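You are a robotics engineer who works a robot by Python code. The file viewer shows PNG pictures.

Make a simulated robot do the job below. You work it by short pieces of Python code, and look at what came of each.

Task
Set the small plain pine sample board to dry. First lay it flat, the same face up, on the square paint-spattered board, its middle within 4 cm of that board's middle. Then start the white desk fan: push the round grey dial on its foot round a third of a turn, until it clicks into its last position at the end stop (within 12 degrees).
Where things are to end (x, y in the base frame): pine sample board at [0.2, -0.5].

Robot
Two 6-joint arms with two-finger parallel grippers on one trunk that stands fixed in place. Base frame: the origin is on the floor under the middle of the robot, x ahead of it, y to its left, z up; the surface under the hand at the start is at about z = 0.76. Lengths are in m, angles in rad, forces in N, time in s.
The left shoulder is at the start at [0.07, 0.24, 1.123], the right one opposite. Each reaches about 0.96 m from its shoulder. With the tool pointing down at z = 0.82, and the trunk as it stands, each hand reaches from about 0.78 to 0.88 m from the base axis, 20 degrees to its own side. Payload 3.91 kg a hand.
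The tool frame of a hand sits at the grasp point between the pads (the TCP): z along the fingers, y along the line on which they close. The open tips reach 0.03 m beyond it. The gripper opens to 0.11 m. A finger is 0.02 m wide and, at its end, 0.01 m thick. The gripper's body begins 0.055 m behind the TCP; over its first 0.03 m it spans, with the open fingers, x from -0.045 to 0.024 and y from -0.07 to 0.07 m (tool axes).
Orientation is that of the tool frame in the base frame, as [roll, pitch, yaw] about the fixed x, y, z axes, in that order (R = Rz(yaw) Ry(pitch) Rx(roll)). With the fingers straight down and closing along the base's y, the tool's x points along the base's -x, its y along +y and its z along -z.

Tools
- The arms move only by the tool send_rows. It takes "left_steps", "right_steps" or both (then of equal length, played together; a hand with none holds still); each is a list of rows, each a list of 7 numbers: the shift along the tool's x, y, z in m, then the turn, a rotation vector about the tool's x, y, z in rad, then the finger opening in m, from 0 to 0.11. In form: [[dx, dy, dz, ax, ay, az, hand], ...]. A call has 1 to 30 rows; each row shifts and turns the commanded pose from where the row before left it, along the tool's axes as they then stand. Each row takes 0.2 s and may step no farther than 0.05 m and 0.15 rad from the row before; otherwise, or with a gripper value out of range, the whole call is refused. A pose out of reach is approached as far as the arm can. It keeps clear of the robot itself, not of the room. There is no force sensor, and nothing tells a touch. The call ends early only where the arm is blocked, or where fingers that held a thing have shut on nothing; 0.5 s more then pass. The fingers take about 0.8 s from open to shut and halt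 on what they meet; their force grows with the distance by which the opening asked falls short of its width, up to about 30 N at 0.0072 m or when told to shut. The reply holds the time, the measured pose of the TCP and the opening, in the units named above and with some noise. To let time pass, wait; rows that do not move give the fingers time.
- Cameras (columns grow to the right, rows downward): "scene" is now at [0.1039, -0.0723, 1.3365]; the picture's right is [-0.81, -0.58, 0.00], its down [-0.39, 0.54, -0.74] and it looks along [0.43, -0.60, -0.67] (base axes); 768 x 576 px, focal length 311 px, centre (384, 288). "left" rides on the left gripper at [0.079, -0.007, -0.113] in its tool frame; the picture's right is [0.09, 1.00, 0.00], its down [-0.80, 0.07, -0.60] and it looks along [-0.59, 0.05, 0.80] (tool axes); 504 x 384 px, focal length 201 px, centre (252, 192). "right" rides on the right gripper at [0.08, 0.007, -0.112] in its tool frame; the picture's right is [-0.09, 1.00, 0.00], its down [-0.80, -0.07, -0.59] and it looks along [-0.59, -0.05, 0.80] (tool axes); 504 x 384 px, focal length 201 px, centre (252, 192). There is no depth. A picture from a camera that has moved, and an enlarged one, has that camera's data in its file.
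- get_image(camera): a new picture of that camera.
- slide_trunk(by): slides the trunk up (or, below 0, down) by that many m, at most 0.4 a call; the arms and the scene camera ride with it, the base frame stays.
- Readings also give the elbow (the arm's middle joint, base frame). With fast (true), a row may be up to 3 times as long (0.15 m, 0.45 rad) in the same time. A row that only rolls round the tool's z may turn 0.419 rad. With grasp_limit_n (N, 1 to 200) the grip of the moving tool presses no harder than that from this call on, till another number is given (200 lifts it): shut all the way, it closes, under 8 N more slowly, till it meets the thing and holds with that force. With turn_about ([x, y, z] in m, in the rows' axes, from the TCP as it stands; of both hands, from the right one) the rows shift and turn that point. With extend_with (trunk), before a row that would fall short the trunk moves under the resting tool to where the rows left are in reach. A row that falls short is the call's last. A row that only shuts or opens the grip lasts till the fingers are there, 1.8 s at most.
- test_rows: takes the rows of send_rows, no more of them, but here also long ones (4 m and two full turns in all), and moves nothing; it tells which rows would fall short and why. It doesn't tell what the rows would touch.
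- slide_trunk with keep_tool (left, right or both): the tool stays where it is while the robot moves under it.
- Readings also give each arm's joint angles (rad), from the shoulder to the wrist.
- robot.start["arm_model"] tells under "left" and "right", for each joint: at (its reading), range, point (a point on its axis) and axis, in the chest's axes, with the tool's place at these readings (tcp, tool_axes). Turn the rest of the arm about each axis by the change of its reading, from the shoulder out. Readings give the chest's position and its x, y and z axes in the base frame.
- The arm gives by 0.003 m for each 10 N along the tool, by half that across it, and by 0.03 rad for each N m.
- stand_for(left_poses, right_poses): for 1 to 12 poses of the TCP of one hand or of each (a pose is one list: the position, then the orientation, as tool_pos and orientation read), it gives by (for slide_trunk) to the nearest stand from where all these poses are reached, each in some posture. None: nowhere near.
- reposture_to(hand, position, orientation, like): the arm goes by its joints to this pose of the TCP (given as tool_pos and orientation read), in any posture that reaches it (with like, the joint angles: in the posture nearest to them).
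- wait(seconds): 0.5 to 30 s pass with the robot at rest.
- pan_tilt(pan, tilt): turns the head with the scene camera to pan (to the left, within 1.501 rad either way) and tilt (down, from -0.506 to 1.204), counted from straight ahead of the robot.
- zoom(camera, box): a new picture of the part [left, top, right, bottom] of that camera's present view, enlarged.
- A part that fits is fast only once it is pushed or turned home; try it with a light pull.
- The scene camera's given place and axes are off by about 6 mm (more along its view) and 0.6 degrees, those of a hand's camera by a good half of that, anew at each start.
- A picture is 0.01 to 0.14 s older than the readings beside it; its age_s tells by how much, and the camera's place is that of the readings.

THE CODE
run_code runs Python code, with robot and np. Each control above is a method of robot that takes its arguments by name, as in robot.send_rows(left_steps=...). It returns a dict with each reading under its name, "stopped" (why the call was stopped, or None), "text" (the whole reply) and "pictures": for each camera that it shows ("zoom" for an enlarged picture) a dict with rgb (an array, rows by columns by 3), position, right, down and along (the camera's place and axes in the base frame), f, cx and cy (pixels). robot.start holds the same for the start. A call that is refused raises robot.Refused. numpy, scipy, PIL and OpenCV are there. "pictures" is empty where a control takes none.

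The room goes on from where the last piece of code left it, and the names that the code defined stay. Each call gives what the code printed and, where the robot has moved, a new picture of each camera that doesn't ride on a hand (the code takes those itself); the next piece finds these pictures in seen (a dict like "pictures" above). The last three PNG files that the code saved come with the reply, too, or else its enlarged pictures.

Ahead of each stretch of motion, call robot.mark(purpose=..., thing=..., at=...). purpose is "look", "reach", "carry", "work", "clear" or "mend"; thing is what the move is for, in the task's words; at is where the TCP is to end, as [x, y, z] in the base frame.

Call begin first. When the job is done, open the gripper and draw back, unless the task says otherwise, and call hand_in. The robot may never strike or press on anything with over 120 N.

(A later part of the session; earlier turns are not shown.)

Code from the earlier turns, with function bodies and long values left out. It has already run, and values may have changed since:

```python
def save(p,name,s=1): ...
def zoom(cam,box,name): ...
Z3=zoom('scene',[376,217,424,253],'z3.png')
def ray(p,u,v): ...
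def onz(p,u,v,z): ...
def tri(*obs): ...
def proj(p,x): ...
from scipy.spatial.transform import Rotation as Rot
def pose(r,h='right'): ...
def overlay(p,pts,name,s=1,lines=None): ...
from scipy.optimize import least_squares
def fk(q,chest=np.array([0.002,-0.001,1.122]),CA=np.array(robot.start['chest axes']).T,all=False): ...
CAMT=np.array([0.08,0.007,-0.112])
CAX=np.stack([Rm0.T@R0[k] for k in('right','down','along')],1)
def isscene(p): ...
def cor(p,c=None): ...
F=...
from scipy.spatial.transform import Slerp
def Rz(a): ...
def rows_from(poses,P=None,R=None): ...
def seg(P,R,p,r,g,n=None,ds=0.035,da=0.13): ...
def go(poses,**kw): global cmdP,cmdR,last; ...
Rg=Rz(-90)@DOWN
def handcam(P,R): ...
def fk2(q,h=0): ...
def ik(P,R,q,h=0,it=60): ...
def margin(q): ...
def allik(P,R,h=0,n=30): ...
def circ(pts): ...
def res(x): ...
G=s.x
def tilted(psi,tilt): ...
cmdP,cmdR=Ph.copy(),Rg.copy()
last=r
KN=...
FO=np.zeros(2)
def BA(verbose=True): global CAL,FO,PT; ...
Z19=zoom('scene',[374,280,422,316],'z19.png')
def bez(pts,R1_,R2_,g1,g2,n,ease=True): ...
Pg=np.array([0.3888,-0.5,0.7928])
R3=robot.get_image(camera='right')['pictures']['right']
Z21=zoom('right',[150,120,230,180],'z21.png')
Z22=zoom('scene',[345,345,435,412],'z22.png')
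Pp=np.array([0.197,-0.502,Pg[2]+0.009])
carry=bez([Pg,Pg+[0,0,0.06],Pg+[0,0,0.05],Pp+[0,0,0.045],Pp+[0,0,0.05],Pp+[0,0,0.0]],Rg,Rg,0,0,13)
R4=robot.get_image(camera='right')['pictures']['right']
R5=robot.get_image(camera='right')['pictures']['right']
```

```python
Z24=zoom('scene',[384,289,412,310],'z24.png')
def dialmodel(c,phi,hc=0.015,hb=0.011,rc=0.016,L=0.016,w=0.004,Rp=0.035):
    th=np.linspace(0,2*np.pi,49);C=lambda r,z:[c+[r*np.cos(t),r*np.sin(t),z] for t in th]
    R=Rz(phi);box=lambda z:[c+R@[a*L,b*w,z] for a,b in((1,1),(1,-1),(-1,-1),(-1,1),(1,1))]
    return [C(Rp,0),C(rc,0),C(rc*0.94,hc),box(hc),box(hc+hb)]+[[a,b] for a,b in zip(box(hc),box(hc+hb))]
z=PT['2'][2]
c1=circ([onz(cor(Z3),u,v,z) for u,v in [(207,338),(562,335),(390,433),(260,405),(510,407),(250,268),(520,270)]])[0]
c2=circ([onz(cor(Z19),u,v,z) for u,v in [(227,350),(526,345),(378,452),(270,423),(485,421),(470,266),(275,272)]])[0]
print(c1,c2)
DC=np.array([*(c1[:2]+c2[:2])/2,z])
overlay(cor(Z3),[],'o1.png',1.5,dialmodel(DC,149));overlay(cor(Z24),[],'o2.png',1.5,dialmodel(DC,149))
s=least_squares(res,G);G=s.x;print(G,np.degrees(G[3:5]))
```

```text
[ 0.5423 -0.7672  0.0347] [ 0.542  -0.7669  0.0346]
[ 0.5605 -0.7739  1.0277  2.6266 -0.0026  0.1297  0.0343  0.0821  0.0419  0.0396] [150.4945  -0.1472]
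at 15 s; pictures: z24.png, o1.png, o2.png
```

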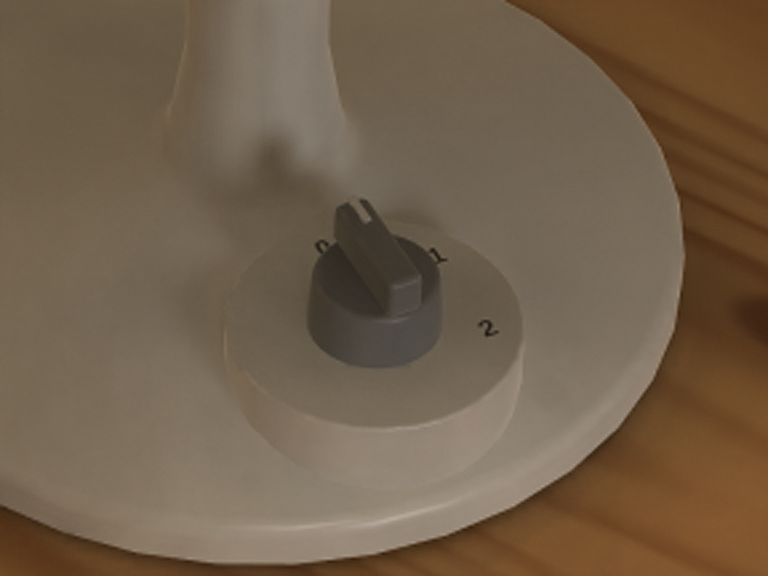

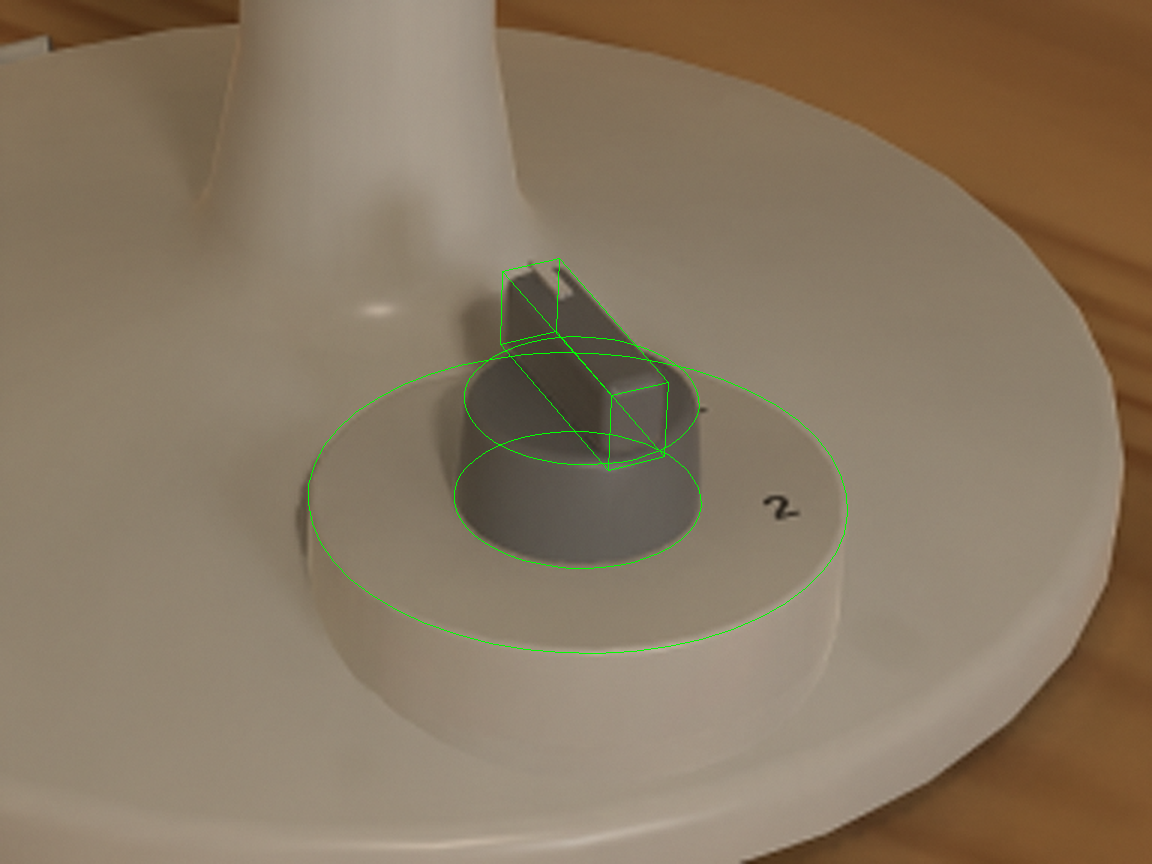

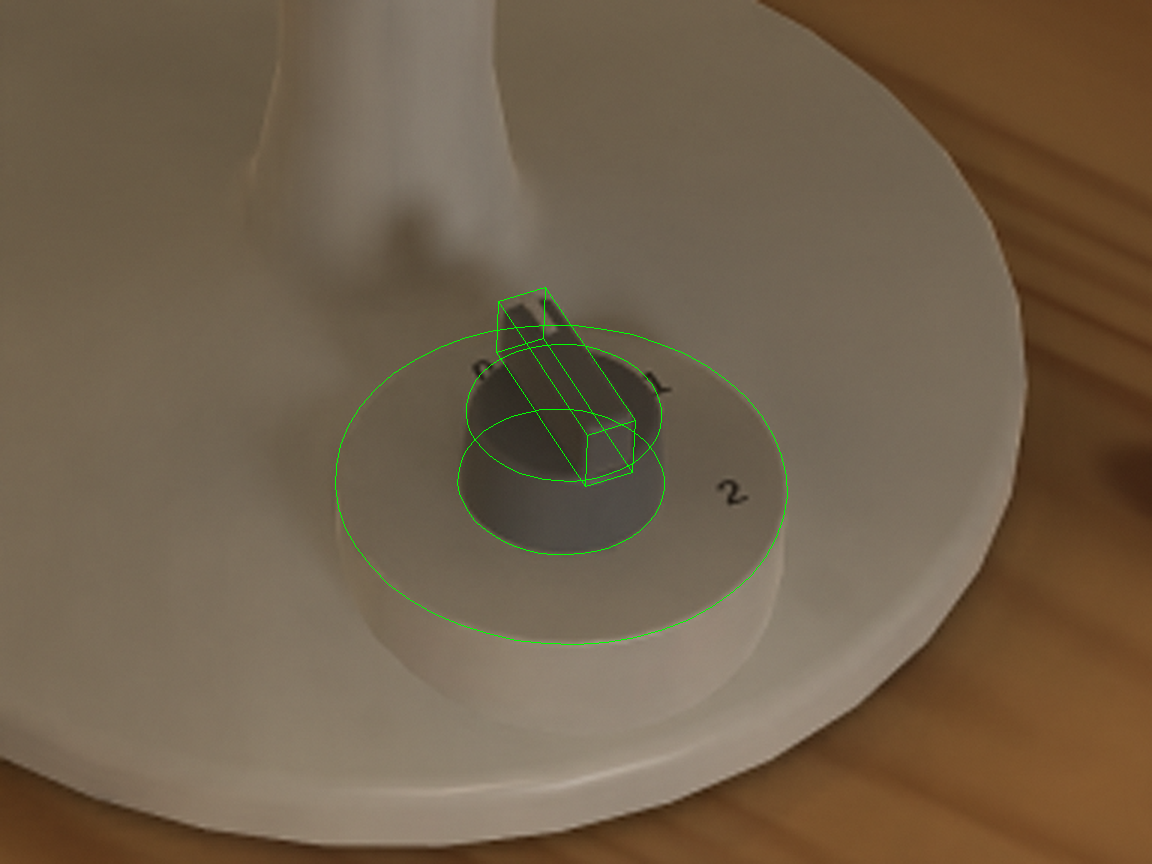

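```python
Ps=Pp+[0,0,-0.0015]
Pu=np.array([0.235,-0.51,0.865])
robot.mark(purpose='clear',thing='pine sample board',at=Pu.tolist())
up=[(Ps,Rg,0.0),(Ps,Rg,0.106)]+bez([Ps,Ps+[0,0,0.03],Ps+[0,0,0.05],Pu],Rg,Rg,0.106,0.106,5)
t=robot.test_rows(right_steps=rows_from(up))['text'];print(t)
if t.startswith('every'):
    r=go(up)
    R6=robot.get_image(camera='right')['pictures']['right'];save(R6,'r6.png',2)
```

```text
every row is in reach
stopped None t 17.3 pos [ 0.2363 -0.5102  0.8659] err [ 0.0013 -0.0002  0.0009] rot err [0.002  0.0056 0.0032] gap 0.1064 q [-0.798, 1.143, 0.0, 1.948, 0.876, -0.979, 1.983] chest [0.0022, -0.0005, 1.4011] []
at 17 s; pictures: scene, r6.png
```

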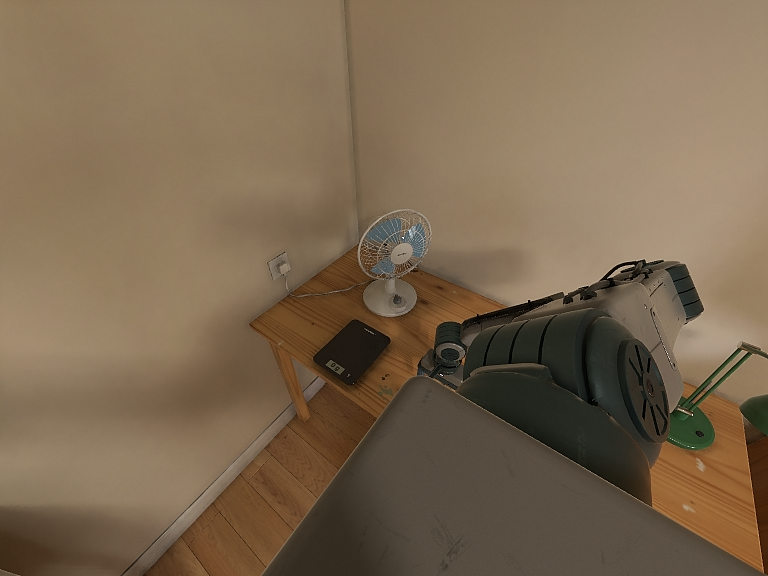

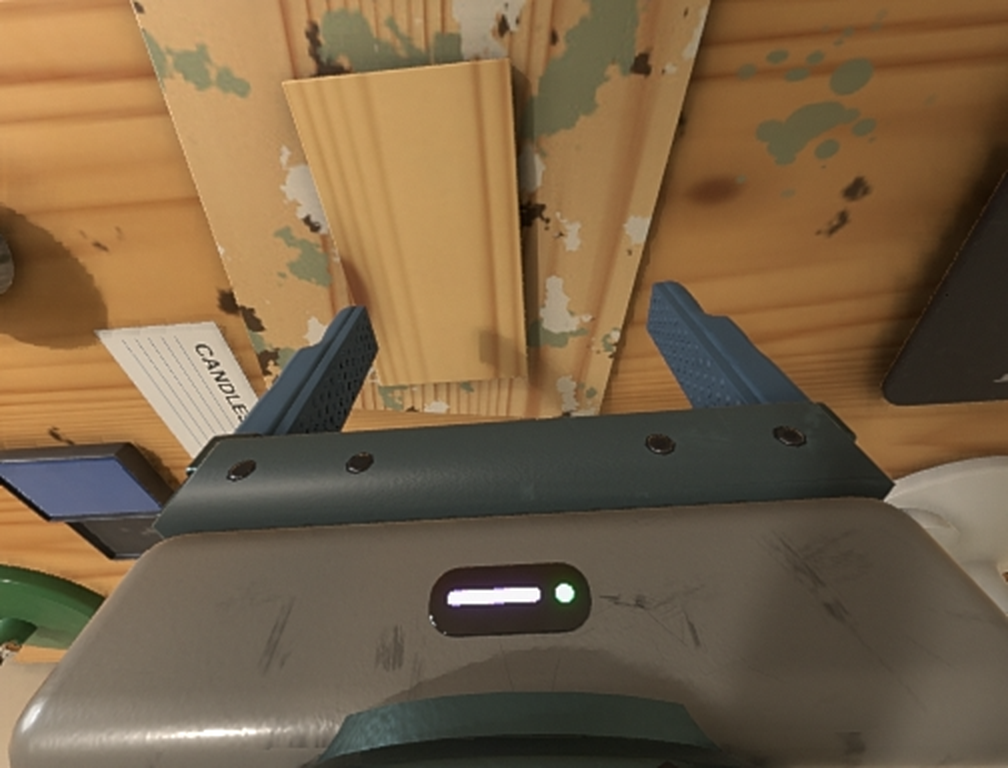

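```python
cs=np.array([onz(cor(R6),u/2,v/2,0.7807) for u,v in [(282,82),(509,58),(528,375),(380,385)]]);print(cs,cs.mean(0))
print('paint P2',onz(cor(R6),598/2,414/2,0.7685),PT['P2'])
def boxpts(x,y,z,n=9): return np.array([[a,b,c] for a in np.linspace(*x,n) for b in np.linspace(*y,n) for c in np.linspace(*z,n)])
HP=np.concatenate([boxpts((-0.045,0.03),(-0.07,0.07),(-0.11,-0.055)),boxpts((-0.04,0.04),(-0.04,0.04),(-0.15,-0.11)),boxpts((-0.05,0.05),(-0.05,0.05),(-0.24,-0.15)),boxpts((0.06,0.115),(-0.02,0.035),(-0.15,-0.097)),boxpts((-0.01,0.01),(-0.03,0.03),(-0.055,0.03))])
nG=np.array([np.cos(G[3]),np.sin(G[3]),0]);uG=np.cross([0,0,1],nG)
GP=np.array([G[:3]+0.135*np.cos(a)*(np.cos(t)*uG+np.sin(t)*np.array([0,0,1]))+0.047*np.sin(a)*nG for a in np.linspace(-1.57,1.57,41) for t in np.linspace(0,2*np.pi,120)])
from scipy.spatial import cKDTree
GT=cKDTree(GP)
def clear(P,R):
    X=P+HP@R.T;return GT.query(X)[0].min(),X[:,2].min()
GAP=0.03
def pushpose(phi,r,R,DC,hc=0.015,hb=0.011,w=0.004,lift=0.002):
    low=np.array([0.0098+FO[0],-GAP/2,0.03]);ex=R[:,0]
    k=low-np.array([1,0,0])*(hb-0.0006-lift)/(-ex[2])
    K=DC+Rz(phi)@[r,w,hc+hb-0.0006]
    return K-R@k
for psi,tl in ((108,55),(112,55),(108,50)):
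    Rd=tilted(psi,tl);print(psi,tl)
    for phi in (150,90,60,20):
        P=pushpose(phi,0.011,Rd,DC);q,ok=ik(P,Rd,[0.2,0.6,0,1,-0.3,-0.85,1.3],0.28);print('  ',phi,P,np.array(clear(P,Rd)),ok,q)
```

```text
[[ 0.154  -0.4278  0.7807]
 [ 0.2427 -0.4279  0.7807]
 [ 0.2429 -0.5753  0.7807]
 [ 0.153  -0.5754  0.7807]] [ 0.1981 -0.5016  0.7807]
paint P2 [ 0.289  -0.6203  0.7685] [ 0.2875 -0.6276  0.7685]
108 55
   150 [ 0.5375 -0.7375  0.8385] [0.0109 0.7999] True [ 0.2565  0.5682  0.      0.9027 -0.4456 -0.8487  1.4513]
   90 [ 0.545  -0.7286  0.8385] [0.0154 0.7999] True [ 0.2701  0.5517  0.      0.9018 -0.4625 -0.8603  1.4506]
   60 [ 0.551  -0.728   0.8385] [0.0147 0.7999] True [ 0.2905  0.545   0.      0.8788 -0.4735 -0.8535  1.4491]
   20 [ 0.558  -0.732   0.8385] [0.0103 0.7999] True [ 0.3213  0.5418  0.      0.8356 -0.4853 -0.8339  1.4476]
112 55
   150 [ 0.5355 -0.7371  0.8385] [0.0148 0.7999] True [ 0.2191  0.5842  0.      0.9384 -0.4133 -0.7988  1.4093]
   90 [ 0.5431 -0.7281  0.8385] [0.0185 0.7999] True [ 0.2327  0.5676  0.      0.9387 -0.43   -0.811   1.4076]
   60 [ 0.5491 -0.7276  0.8385] [0.0175 0.7999] True [ 0.2527  0.5607  0.      0.9171 -0.4398 -0.8049  1.4047]
   20 [ 0.556  -0.7316  0.8385] [0.0125 0.7999] True [ 0.2827  0.5574  0.      0.8762 -0.4498 -0.7864  1.401 ]
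108 50
   150 [ 0.5378 -0.7387  0.84  ] [0.0053 0.813 ] True [ 0.2645  0.5913  0.      0.9146 -0.2967 -0.8746  1.3468]
   90 [ 0.5454 -0.7297  0.84  ] [0.0086 0.813 ] True [ 0.278   0.5746  0.      0.9144 -0.3151 -0.8865  1.3477]
   60 [ 0.5514 -0.7292  0.84  ] [0.0075 0.813 ] True [ 0.2986  0.5675  0.      0.8915 -0.3256 -0.8798  1.3446]
   20 [ 0.5583 -0.7332  0.84  ] [0.0037 0.813 ] True [ 0.3298  0.5638  0.      0.8481 -0.3356 -0.8603  1.339 ]
at 17 s; pictures: none, as the robot has not moved
```

```python
GAP=0.022;PSI=114
Rd=tilted(PSI,56)
for phi in (170,150,90,20):print(phi,np.array(clear(pushpose(phi,0.011,Rd,DC),Rd)))
ps=Rz(PSI)@[1,0,0]
Pst=pushpose(150,0.009,Rd,DC,w=0.008)
Ppre=Pst+0.03*ps+[0,0,0.008]
path=bez([cmdP,[0.34,-0.53,0.885],Ppre+0.08*ps+[0,0,0.02],Ppre],cmdR,Rd,0.106,GAP,14)
q=np.array(last['right_joint angles'])
for P,R,g in path:
    q,ok=ik(P,R,q,0.28);print(P,np.array(clear(P,R)),ok,q)
t=robot.test_rows(right_steps=rows_from(path))['text'];print(t)
if t.startswith('every') and min(clear(P,R)[0] for P,R,g in path)>0.02:
    robot.mark(purpose='reach',thing='round grey dial of the fan',at=Pst.tolist())
    r=go(path,grasp_limit_n=200);r7=r
    R7=robot.get_image(camera='right')['pictures']['right'];save(R7,'r7.png',2)
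    Z25=zoom('right',[195,130,325,229],'z25.png');overlay(cor(Z25),[],'z25.png',2,dialmodel(DC,150,L=0.015))
    Z26=zoom('scene',[374,282,422,318],'z26.png')
```

```text
170 [0.0155 0.7971]
150 [0.0184 0.7971]
90 [0.0217 0.7971]
20 [0.0156 0.7971]
[ 0.2469 -0.5126  0.8671] [0.28   0.8365] True [-0.7416  1.0961  0.      1.9407  0.8237 -1.0445  1.9601]
[ 0.2644 -0.5176  0.8695] [0.2674 0.8382] True [-0.6743  1.0499  0.      1.9342  0.7604 -1.1222  1.9306]
[ 0.2867 -0.5257  0.8717] [0.2498 0.8397] True [-0.5914  0.992   0.      1.9158  0.6811 -1.2062  1.8802]
[ 0.3132 -0.5374  0.8731] [0.2262 0.8406] True [-0.4992  0.9277  0.      1.8815  0.5865 -1.2807  1.8094]
[ 0.3425 -0.5528  0.8735] [0.1992 0.8406] True [-0.404   0.8627  0.      1.8294  0.4787 -1.3315  1.7234]
[ 0.3733 -0.5716  0.8727] [0.1702 0.8396] True [-0.3111  0.8021  0.      1.7599  0.3624 -1.3489  1.6311]
[ 0.4038 -0.5928  0.8706] [0.1412 0.8379] True [-0.2243  0.749   0.      1.6757  0.2439 -1.3306  1.5431]
[ 0.4325 -0.6154  0.8675] [0.1136 0.8354] True [-0.1456  0.7048  0.      1.581   0.1284 -1.2808  1.4686]
[ 0.4579 -0.6381  0.8637] [0.0891 0.8326] True [-0.0764  0.6696  0.      1.4812  0.019  -1.2084  1.4139]
[ 0.479  -0.6595  0.8595] [0.069  0.8296] True [-0.0175  0.6426  0.      1.382  -0.0838 -1.1238  1.3816]
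[ 0.4953 -0.6787  0.8553] [0.0539 0.8268] True [ 0.0308  0.6227  0.      1.2892 -0.18   -1.0375  1.3712]
[ 0.5069 -0.6947  0.8515] [0.0435 0.8229] True [ 0.0683  0.6087  0.      1.2079 -0.2686 -0.9589  1.379 ]
[ 0.5142 -0.7071  0.8484] [0.037  0.8124] True [ 0.0953  0.5993  0.      1.1428 -0.3457 -0.8949  1.3984]
[ 0.5183 -0.7154  0.8462] [0.0338 0.8051] True [ 0.1126  0.5937  0.      1.0973 -0.4043 -0.8503  1.4201]
every row is in reach
stopped None t 20.5 pos [ 0.5205 -0.7167  0.8456] err [ 0.0022 -0.0013 -0.0006] rot err [ 0.0018 -0.0032 -0.0012] gap 0.0224 q [0.108, 0.599, 0.0, 1.107, -0.394, -0.853, 1.422] chest [0.004, -0.0015, 1.4017] []
at 20 s; pictures: scene, r7.png, z25.png, z26.png
```

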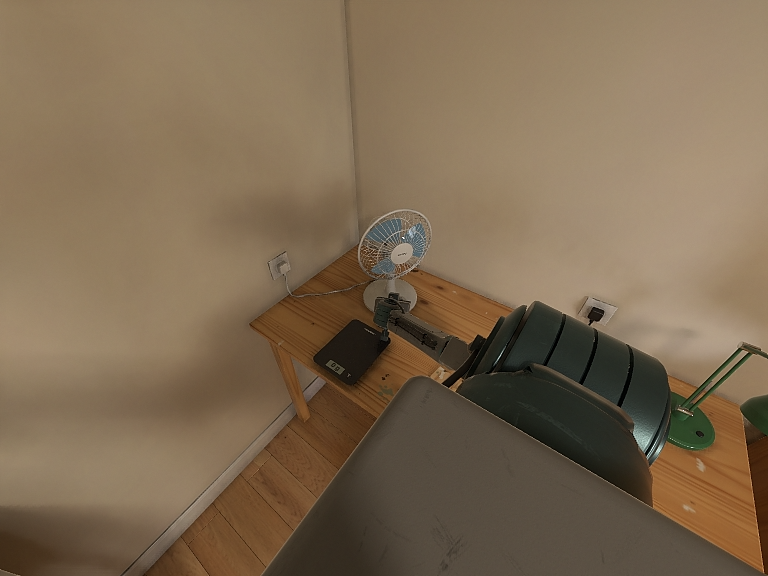

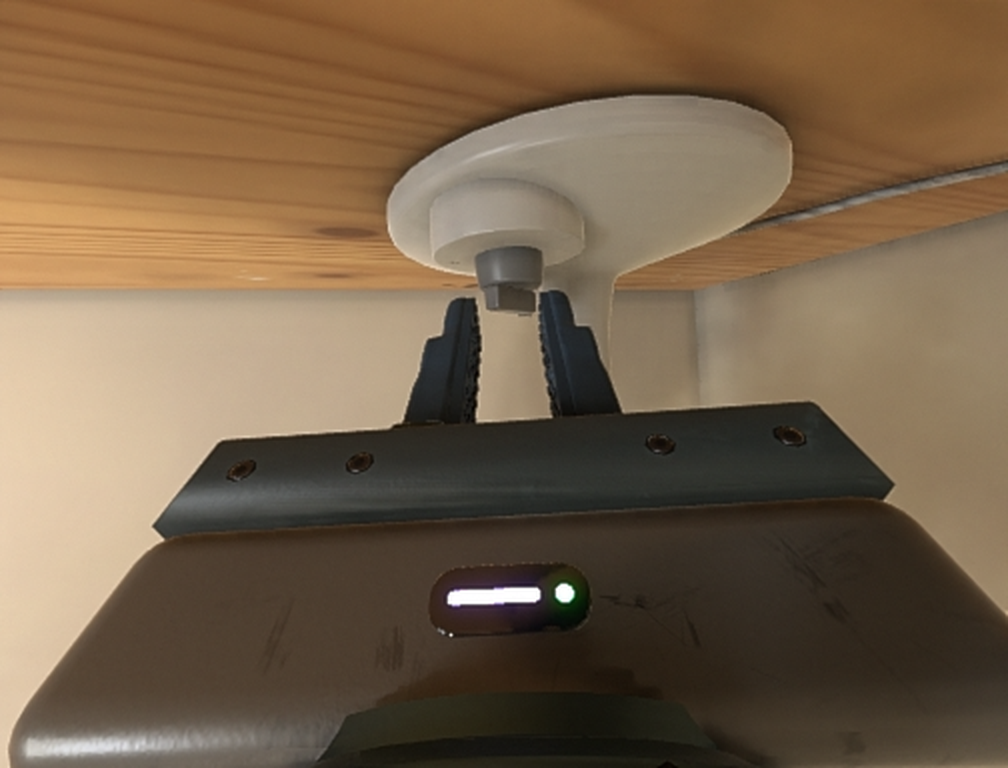

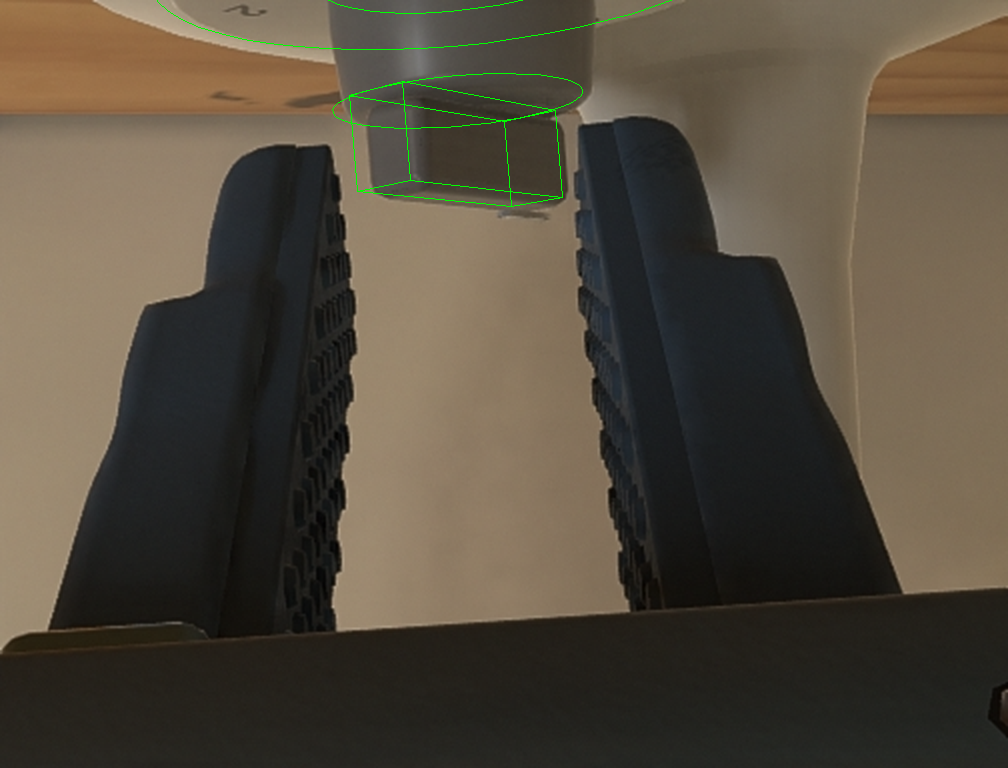

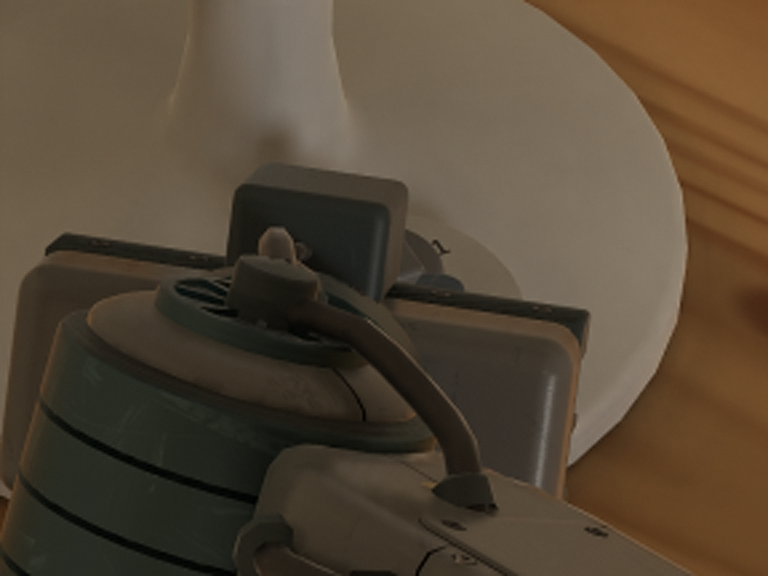

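```python
Z27=zoom('right',[207,96,303,169],'z27.png');save(Z27,'z27.png',2)
p7,Rm7=pose(r7)
def camtool(p):
    A=np.stack([p[k] for k in('right','down','along')],1);R=A@CAX.T;return p['position']-R@CAMT,R
p7c,R7c=camtool(Z27);print(p7c,p7c-p7,p7c-cmdP,Rot.from_matrix(R7c@cmdR.T).as_rotvec())
tp=lambda P,R,g:[P+R@np.array([sx*0.0098+FO[0],sy*g/2,0.03]) for sx in(-1,1) for sy in (-1,1)]
overlay(cor(Z27),tp(p7c,R7c,0.0224),'o1.png',2,dialmodel(DC,150,L=0.015))
```

```text
[ 0.5189 -0.7146  0.8468] [-0.0016  0.0021  0.0012] [0.0006 0.0008 0.0006] [ 0.0042 -0.0045 -0.0025]
at 20 s; pictures: z27.png, o1.png
```

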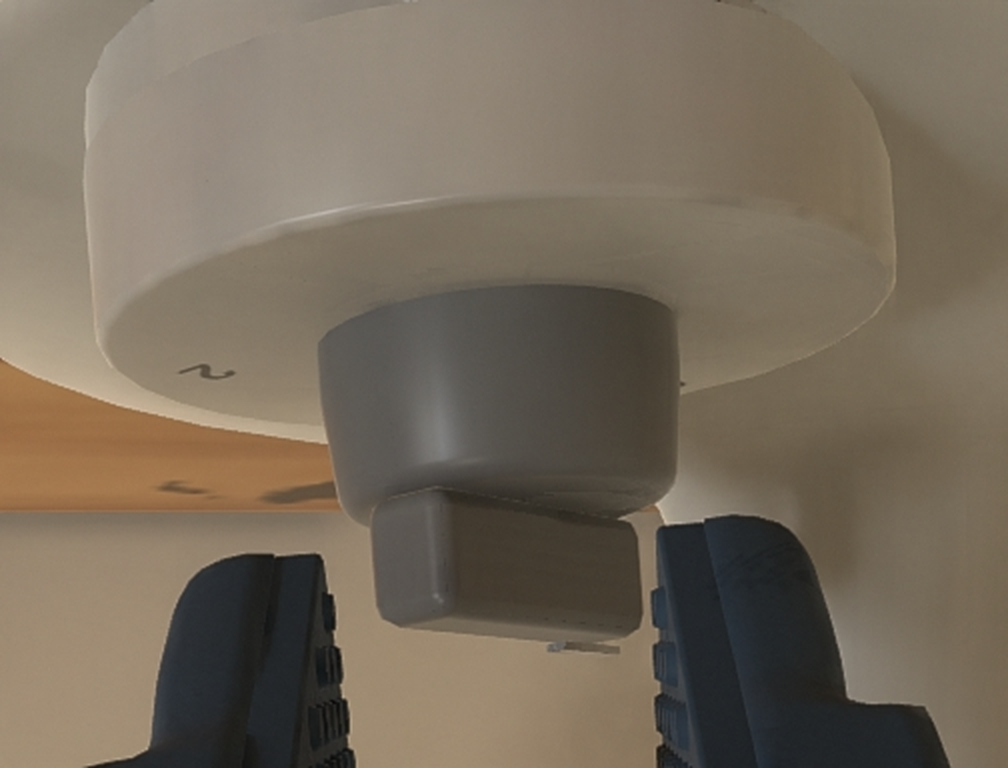

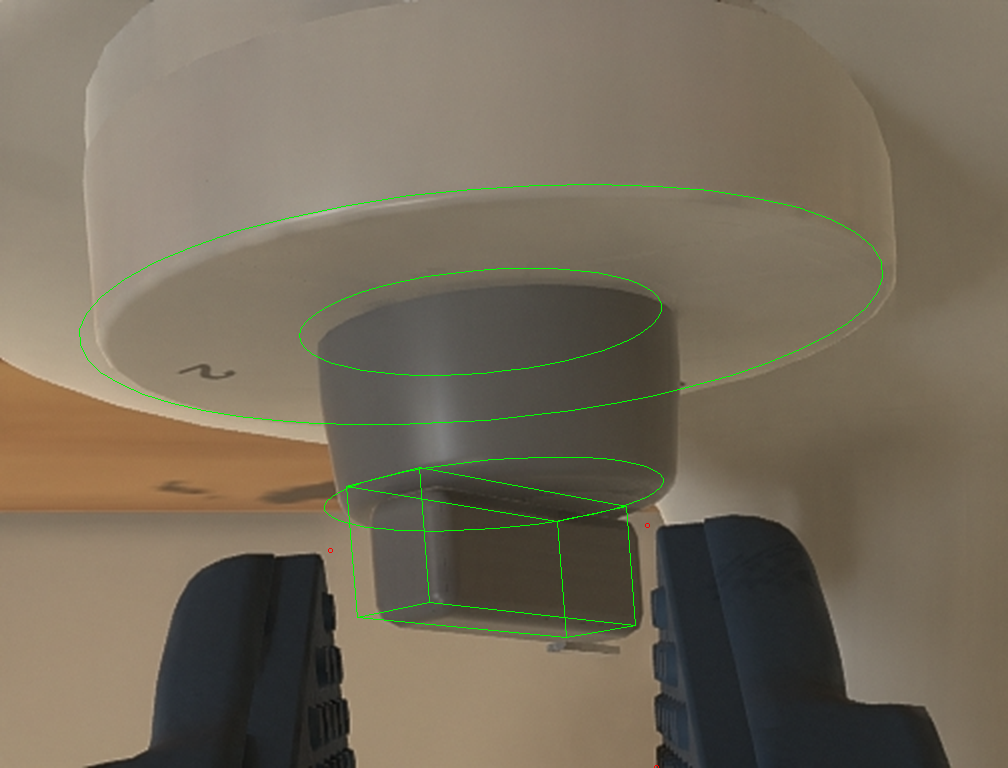

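```python
KN=[(p,u,v,P_,R_,sx,np.sign(sy)*(0.0557/0.055),sg) for p,u,v,P_,R_,sx,sy,sg in KN]
KN+=[(Z27,322/2,554/2,p7c,R7c,1,-0.0119/0.055,0.0004),(Z27,656/2,526/2,p7c,R7c,1,0.0119/0.055,0.0004)]
F['2'].append((Z27,207/2,372/2))
BA()
E={'plat':[(Z27,u/2,v/2) for u,v in[(101,345),(130,385),(220,415),(320,427),(700,386),(800,361),(870,318),(893,280),(850,232),(700,199),(520,194),(340,208),(200,248),(125,300)]]
      +[(Z3,u,v) for u,v in [(207,338),(562,335),(390,433),(260,405),(510,407),(250,268),(520,270)]]+[(Z19,u,v) for u,v in [(227,350),(526,345),(378,452),(270,423),(485,421),(470,266),(275,272)]],
   'cyl':[(Z27,u/2,v/2) for u,v in[(318,347),(345,320),(420,296),(520,285),(610,288),(665,303),(678,320)]]}
def res2(x):
    out=[]
    th=np.linspace(0,2*np.pi,1441)
    for k,rad in(('plat',x[3]),('cyl',x[4])):
        C=x[:3]+rad*np.stack([np.cos(th),np.sin(th),0*th],1)
        for p,u,v in E[k]:
            o,d=ray(cor(p),u,v);e=C-o;e=e-np.outer(e@d,d);X=onz(cor(p),u,v,x[2])
            out.append(np.linalg.norm(e,axis=1).min()*np.sign(np.linalg.norm(X-x[:3])-rad)/(0.0002 if p is Z27 else 0.001))
    return out
s=least_squares(res2,list(DC)+[0.0347,0.016],x_scale=0.001,diff_step=1e-4);print(s.x,s.cost)
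DC2=s.x[:3]
overlay(cor(Z27),tp(p7c,R7c,0.0238),'o1.png',2,dialmodel(DC2,150,L=0.0145))
print('bar top',tri((cor(Z27),410/2,622/2),(cor(Z3),422,256),(cor(Z19),405,309)))
```

```text
cal [-0.0028  0.0029 -0.0002 -0.0068  0.0014  0.002  -0.0031  0.0046  0.0045 -0.002   0.0058 -0.0013] finger off [ 0.0013 -0.0003] cost 9.719446155748296
A [ 0.4336 -0.5737  0.7726] [0.0007 0.0009 0.0014] [0.1, 0.1]
B [ 0.3441 -0.5731  0.7727] [0.0006 0.0009 0.0014] [0.3, 0.4]
C [ 0.3447 -0.4245  0.7725] [0.0004 0.0006 0.0014] [0.2, 0.3, 0.6, 1.5]
D [ 0.4336 -0.4245  0.7726] [0.0005 0.0006 0.0014] [0.5, 0.1, 0.3, 1.1, 0.5]
P1 [ 0.3201 -0.4104  0.7694] [0.0005 0.0006 0.0015] [0.3, 0.2, 0.3, 1.0]
P2 [ 0.2876 -0.6275  0.7693] [0.0008 0.0011 0.0015] [0.2, 0.2]
2 [ 0.5203 -0.7805  0.796 ] [0.0006 0.0014 0.0009] [0.2, 0.0, 0.0, 0.2]
T [ 0.4923 -0.4285  0.7847] [0.0011 0.0009 0.0019] [0.2, 0.9, 0.8, 0.4, 0.3]
spot [ 0.4373 -0.4094  0.7614] [0.0006 0.0007 0.0018] [0.1, 0.1, 0.2, 0.3]
spot2 [ 0.4191 -0.414   0.7613] [0.0006 0.0007 0.0018] [0.2, 0.1, 0.2]
Cb [ 0.3443 -0.4243  0.7623] [0.0005 0.0008 0.0017] [0.1, 0.1]
Db [ 0.4328 -0.4242  0.7626] [0.0008 0.0008 0.0021] [0.0, 0.0]
[ 0.5431 -0.7661  0.7959  0.0349  0.0157] 42.494189543219434
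bar top (array([ 0.5299, -0.7579,  0.8227]), [6.212980546237296e-05, 0.000266404694399385, 0.00021386196819005596])
at 20 s; pictures: o1.png
```

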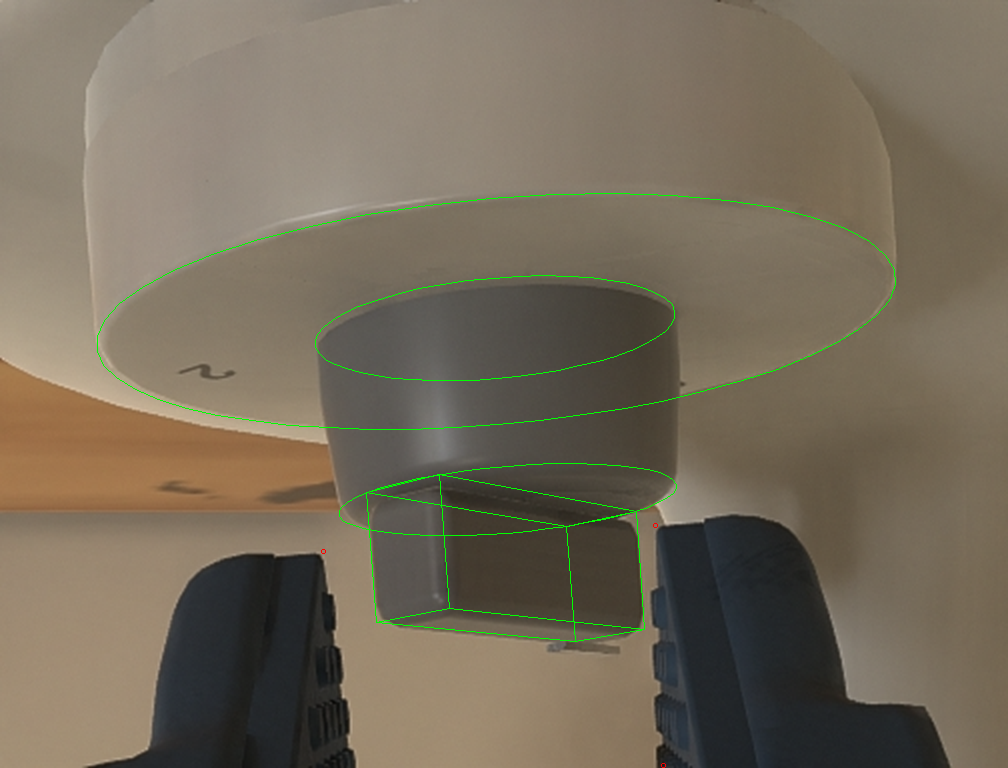

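```python
OFF=p7c-cmdP;HC=0.0158;HB=0.0112;Lb=0.015;Wb=0.004
yh=Rz(PSI-90)@[1,0,0]
def push(phi,lift=0.002):
    low=np.array([0.0098+FO[0],-GAP/2,0.03+FO[1]]);k=low-np.array([1,0,0])*(HB-0.0005-lift)/(-Rd[2,0])
    if phi>=PSI: K=DC2+Rz(phi)@[Lb,Wb,HC+HB-0.0005]-np.interp(phi,[PSI,150],[0.0055,0.0075])*ps
    else: K=DC2+Rz(phi)@[np.interp(phi,[30,70,PSI],[0.012,0.0105,0.0095]),Wb,HC+HB-0.0005]
    return K-Rd@k-OFF
Pst=push(150)-0.003*yh;print(Pst,cmdP,(Pst-cmdP)@yh,(Pst-cmdP)@ps)
robot.mark(purpose='reach',thing='round grey dial of the fan',at=Pst.tolist())
r=go(bez([cmdP,Pst+0.015*ps+[0,0,0.001],Pst],Rd,Rd,GAP,GAP,4))
def look(name,phi,box=[207,106,303,179]):
    Z=zoom('right',box,name);P,R=camtool(Z);print('cam tcp-cmd',P-cmdP)
    overlay(cor(Z),tp(P,R,0.0238),name,2,dialmodel(DC2,phi,hc=HC,hb=HB,L=0.0148));return Z
Z28=look('z28.png',150)
```

```text
[ 0.528  -0.7443  0.8389] [ 0.5183 -0.7154  0.8462] -0.002943507931757929 -0.030284365756235738
stopped None t 21.7 pos [ 0.5284 -0.7436  0.8398] err [0.0004 0.0007 0.0009] rot err [ 0.0034 -0.0019 -0.001 ] gap 0.0224 q [0.178, 0.607, 0.0, 0.97, -0.403, -0.766, 1.415] chest [0.0042, -0.0014, 1.4017] []
cam tcp-cmd [0.002  0.0007 0.0016]
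at 22 s; pictures: scene, z28.png
```

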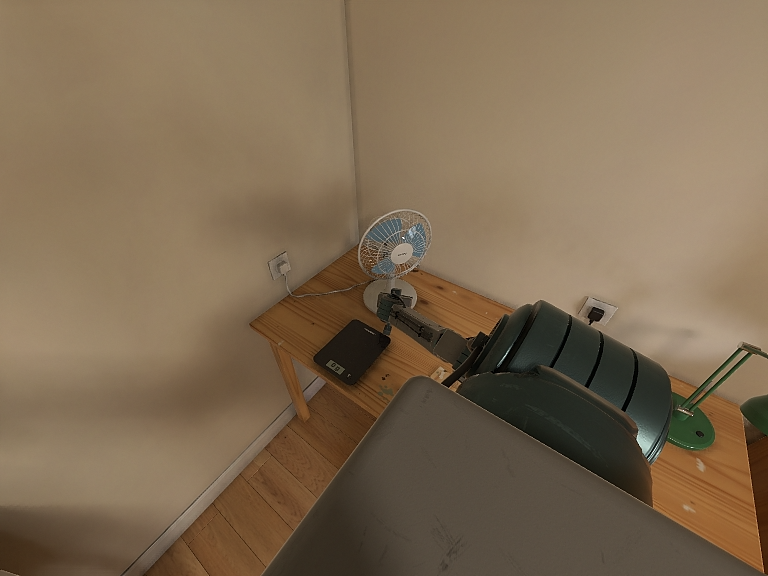

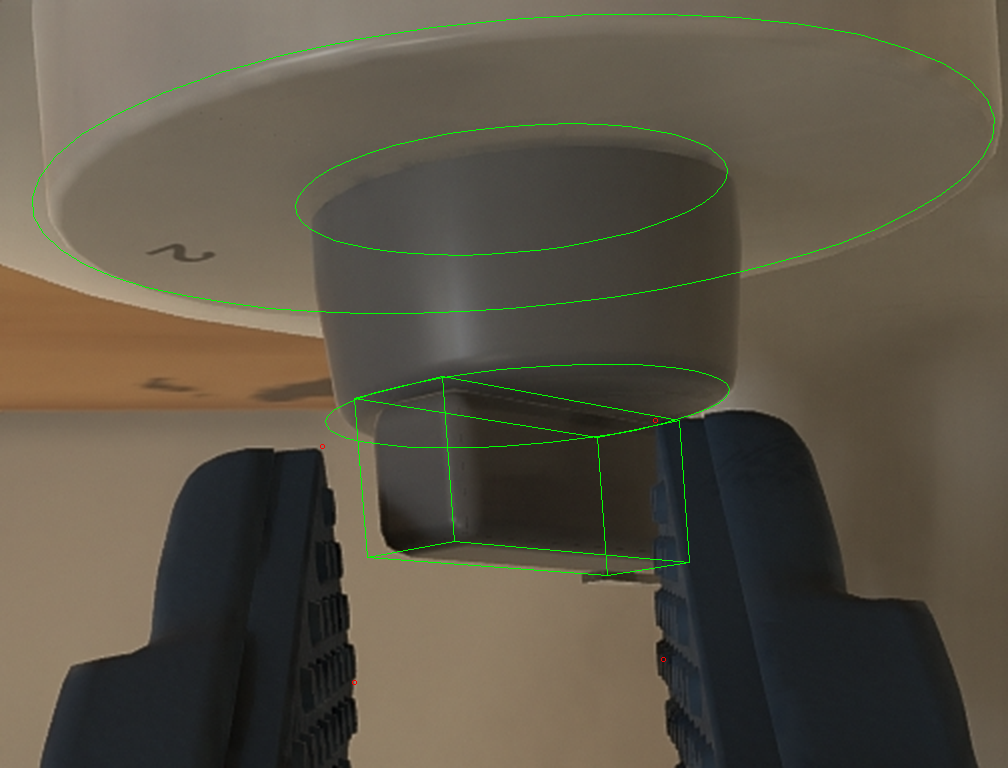

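```python
arc=[(push(p),Rd,GAP) for p in [150,138,126,114,102,90,78,66,55,45,37,30,25]]
print(np.array([a[0] for a in arc]))
robot.mark(purpose='work',thing='round grey dial of the fan',at=arc[-1][0].tolist())
r=go(arc)
Z29=look('z29.png',30,[187,106,283,179]);save(Z29,'z29raw.png',2)
Z30=zoom('scene',[335,200,495,320],'z30.png')
```

```text
[[ 0.5307 -0.7431  0.8389]
 [ 0.5316 -0.7394  0.8389]
 [ 0.5331 -0.7361  0.8389]
 [ 0.5351 -0.7332  0.8389]
 [ 0.5367 -0.7315  0.8389]
 [ 0.5386 -0.7302  0.8389]
 [ 0.5409 -0.7293  0.8389]
 [ 0.5433 -0.7289  0.8389]
 [ 0.5457 -0.7289  0.8389]
 [ 0.5479 -0.7293  0.8389]
 [ 0.5496 -0.73    0.8389]
 [ 0.551  -0.7308  0.8389]
 [ 0.5518 -0.7315  0.8389]]
stopped None t 24.6 pos [ 0.551  -0.7303  0.8394] err [-0.0008  0.0012  0.0005] rot err [ 0.003  -0.0009 -0.0037] gap 0.0231 q [0.241, 0.569, 0.0, 0.922, -0.447, -0.771, 1.403] chest [0.0025, 0.0006, 1.4009] []
cam tcp-cmd [-0.0011  0.0024  0.0023]
at 25 s; pictures: scene, z29.png, z29raw.png, z30.png
```

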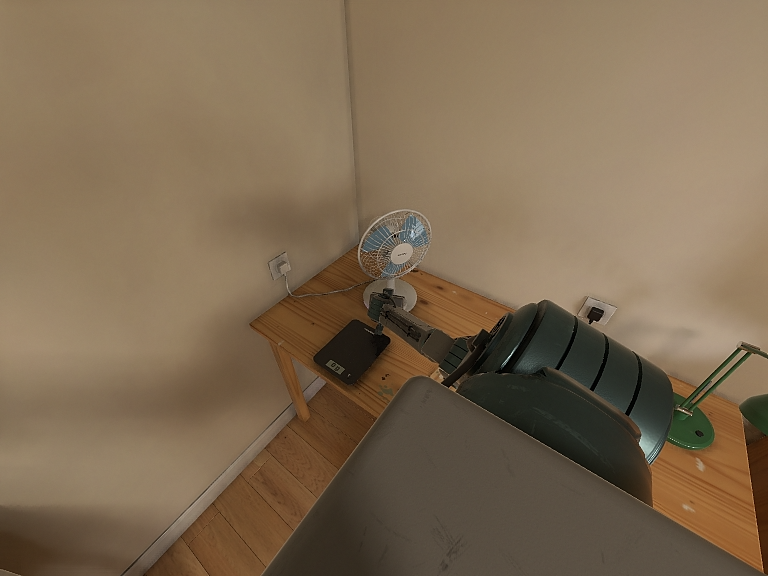

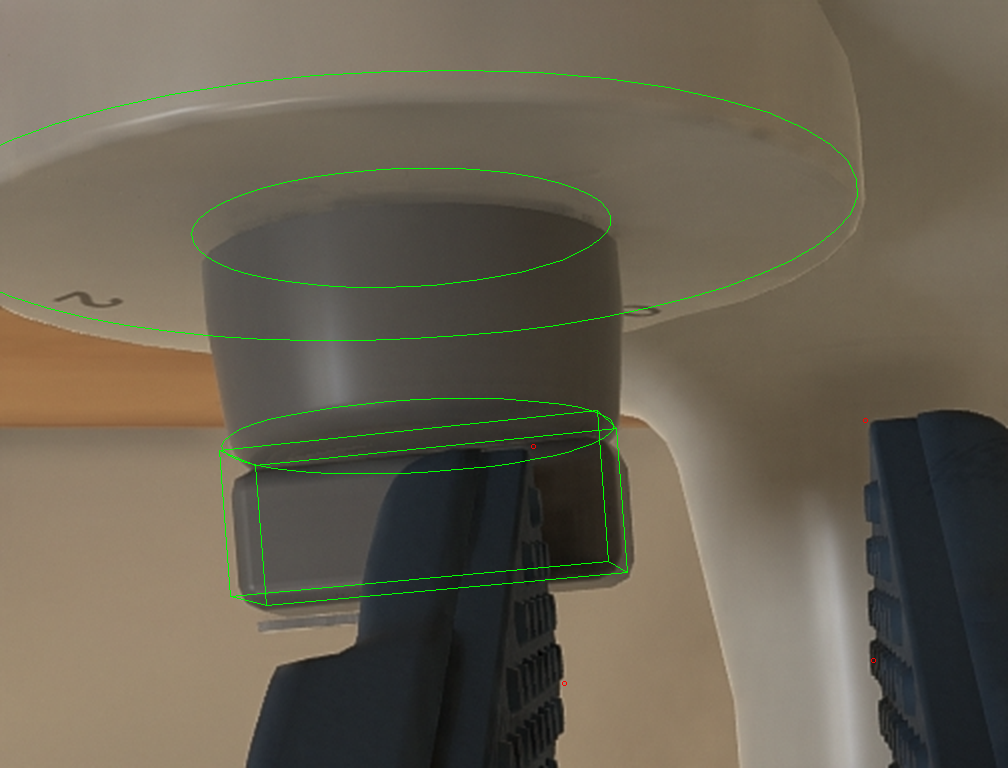

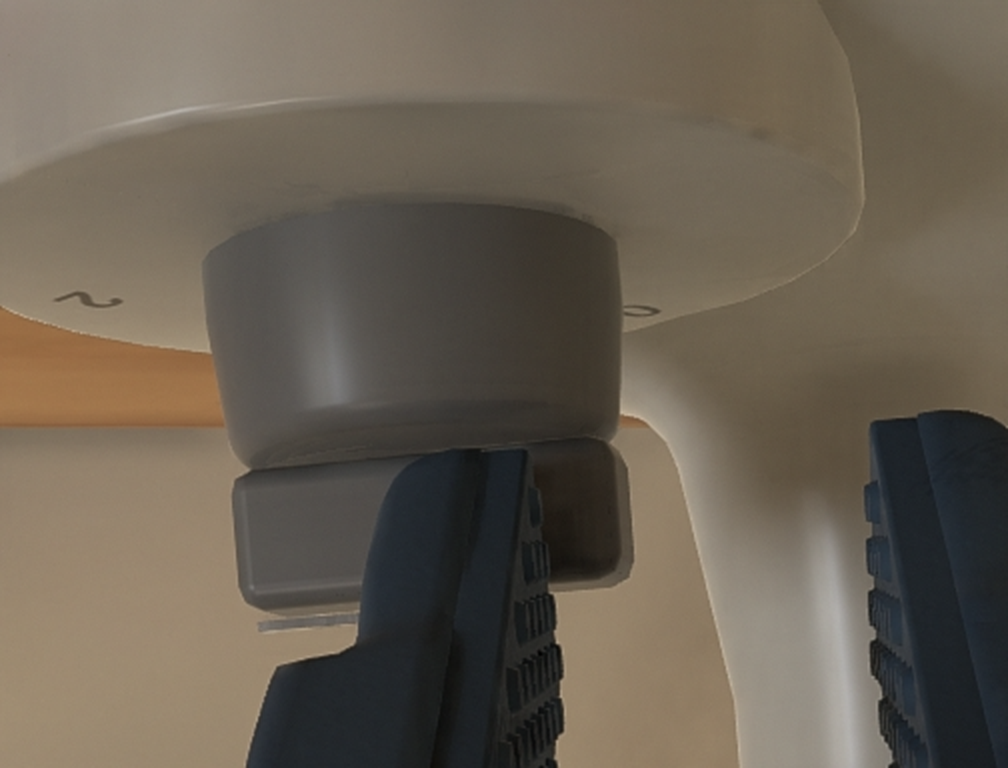

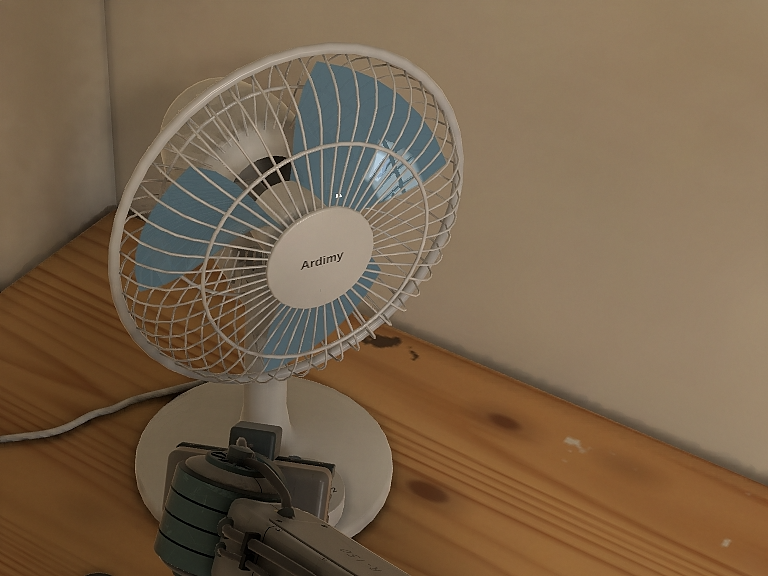

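```python
Pe=np.array([0.495,-0.585,0.91])
out=bez([cmdP,cmdP+0.06*ps+[0,0,0.012],Pe],Rd,Rd,GAP,GAP,8)
out=[(P,R,g) for (P,R,_),g in zip(out,[GAP,GAP,0.04,0.06,0.08,0.1,0.11,0.11])]
t=robot.test_rows(right_steps=rows_from(out))['text'];print(t,[round(clear(P,R)[0],3) for P,R,g in out])
if t.startswith('every'):
    robot.mark(purpose='clear',thing='round grey dial of the fan',at=Pe.tolist())
    r=go(out)
    Z31=zoom('scene',[374,282,422,318],'z31.png');overlay(cor(Z31),[],'o1.png',1.5,dialmodel(DC2,30,hc=HC,hb=HB,L=0.0148))
    Z32=zoom('scene',[335,200,495,320],'z32.png')
```

```text
every row is in reach [np.float64(0.022), np.float64(0.031), np.float64(0.045), np.float64(0.062), np.float64(0.076), np.float64(0.088), np.float64(0.1), np.float64(0.109)]
stopped None t 29.3 pos [ 0.4965 -0.5845  0.9111] err [0.0015 0.0005 0.0011] rot err [ 0.0011 -0.0041 -0.0014] gap 0.1093 q [-0.056, 0.504, 0.0, 1.613, -0.445, -1.23, 1.363] chest [0.0032, 0.0007, 1.4014] []
at 30 s; pictures: scene, z31.png, o1.png, z32.png
```

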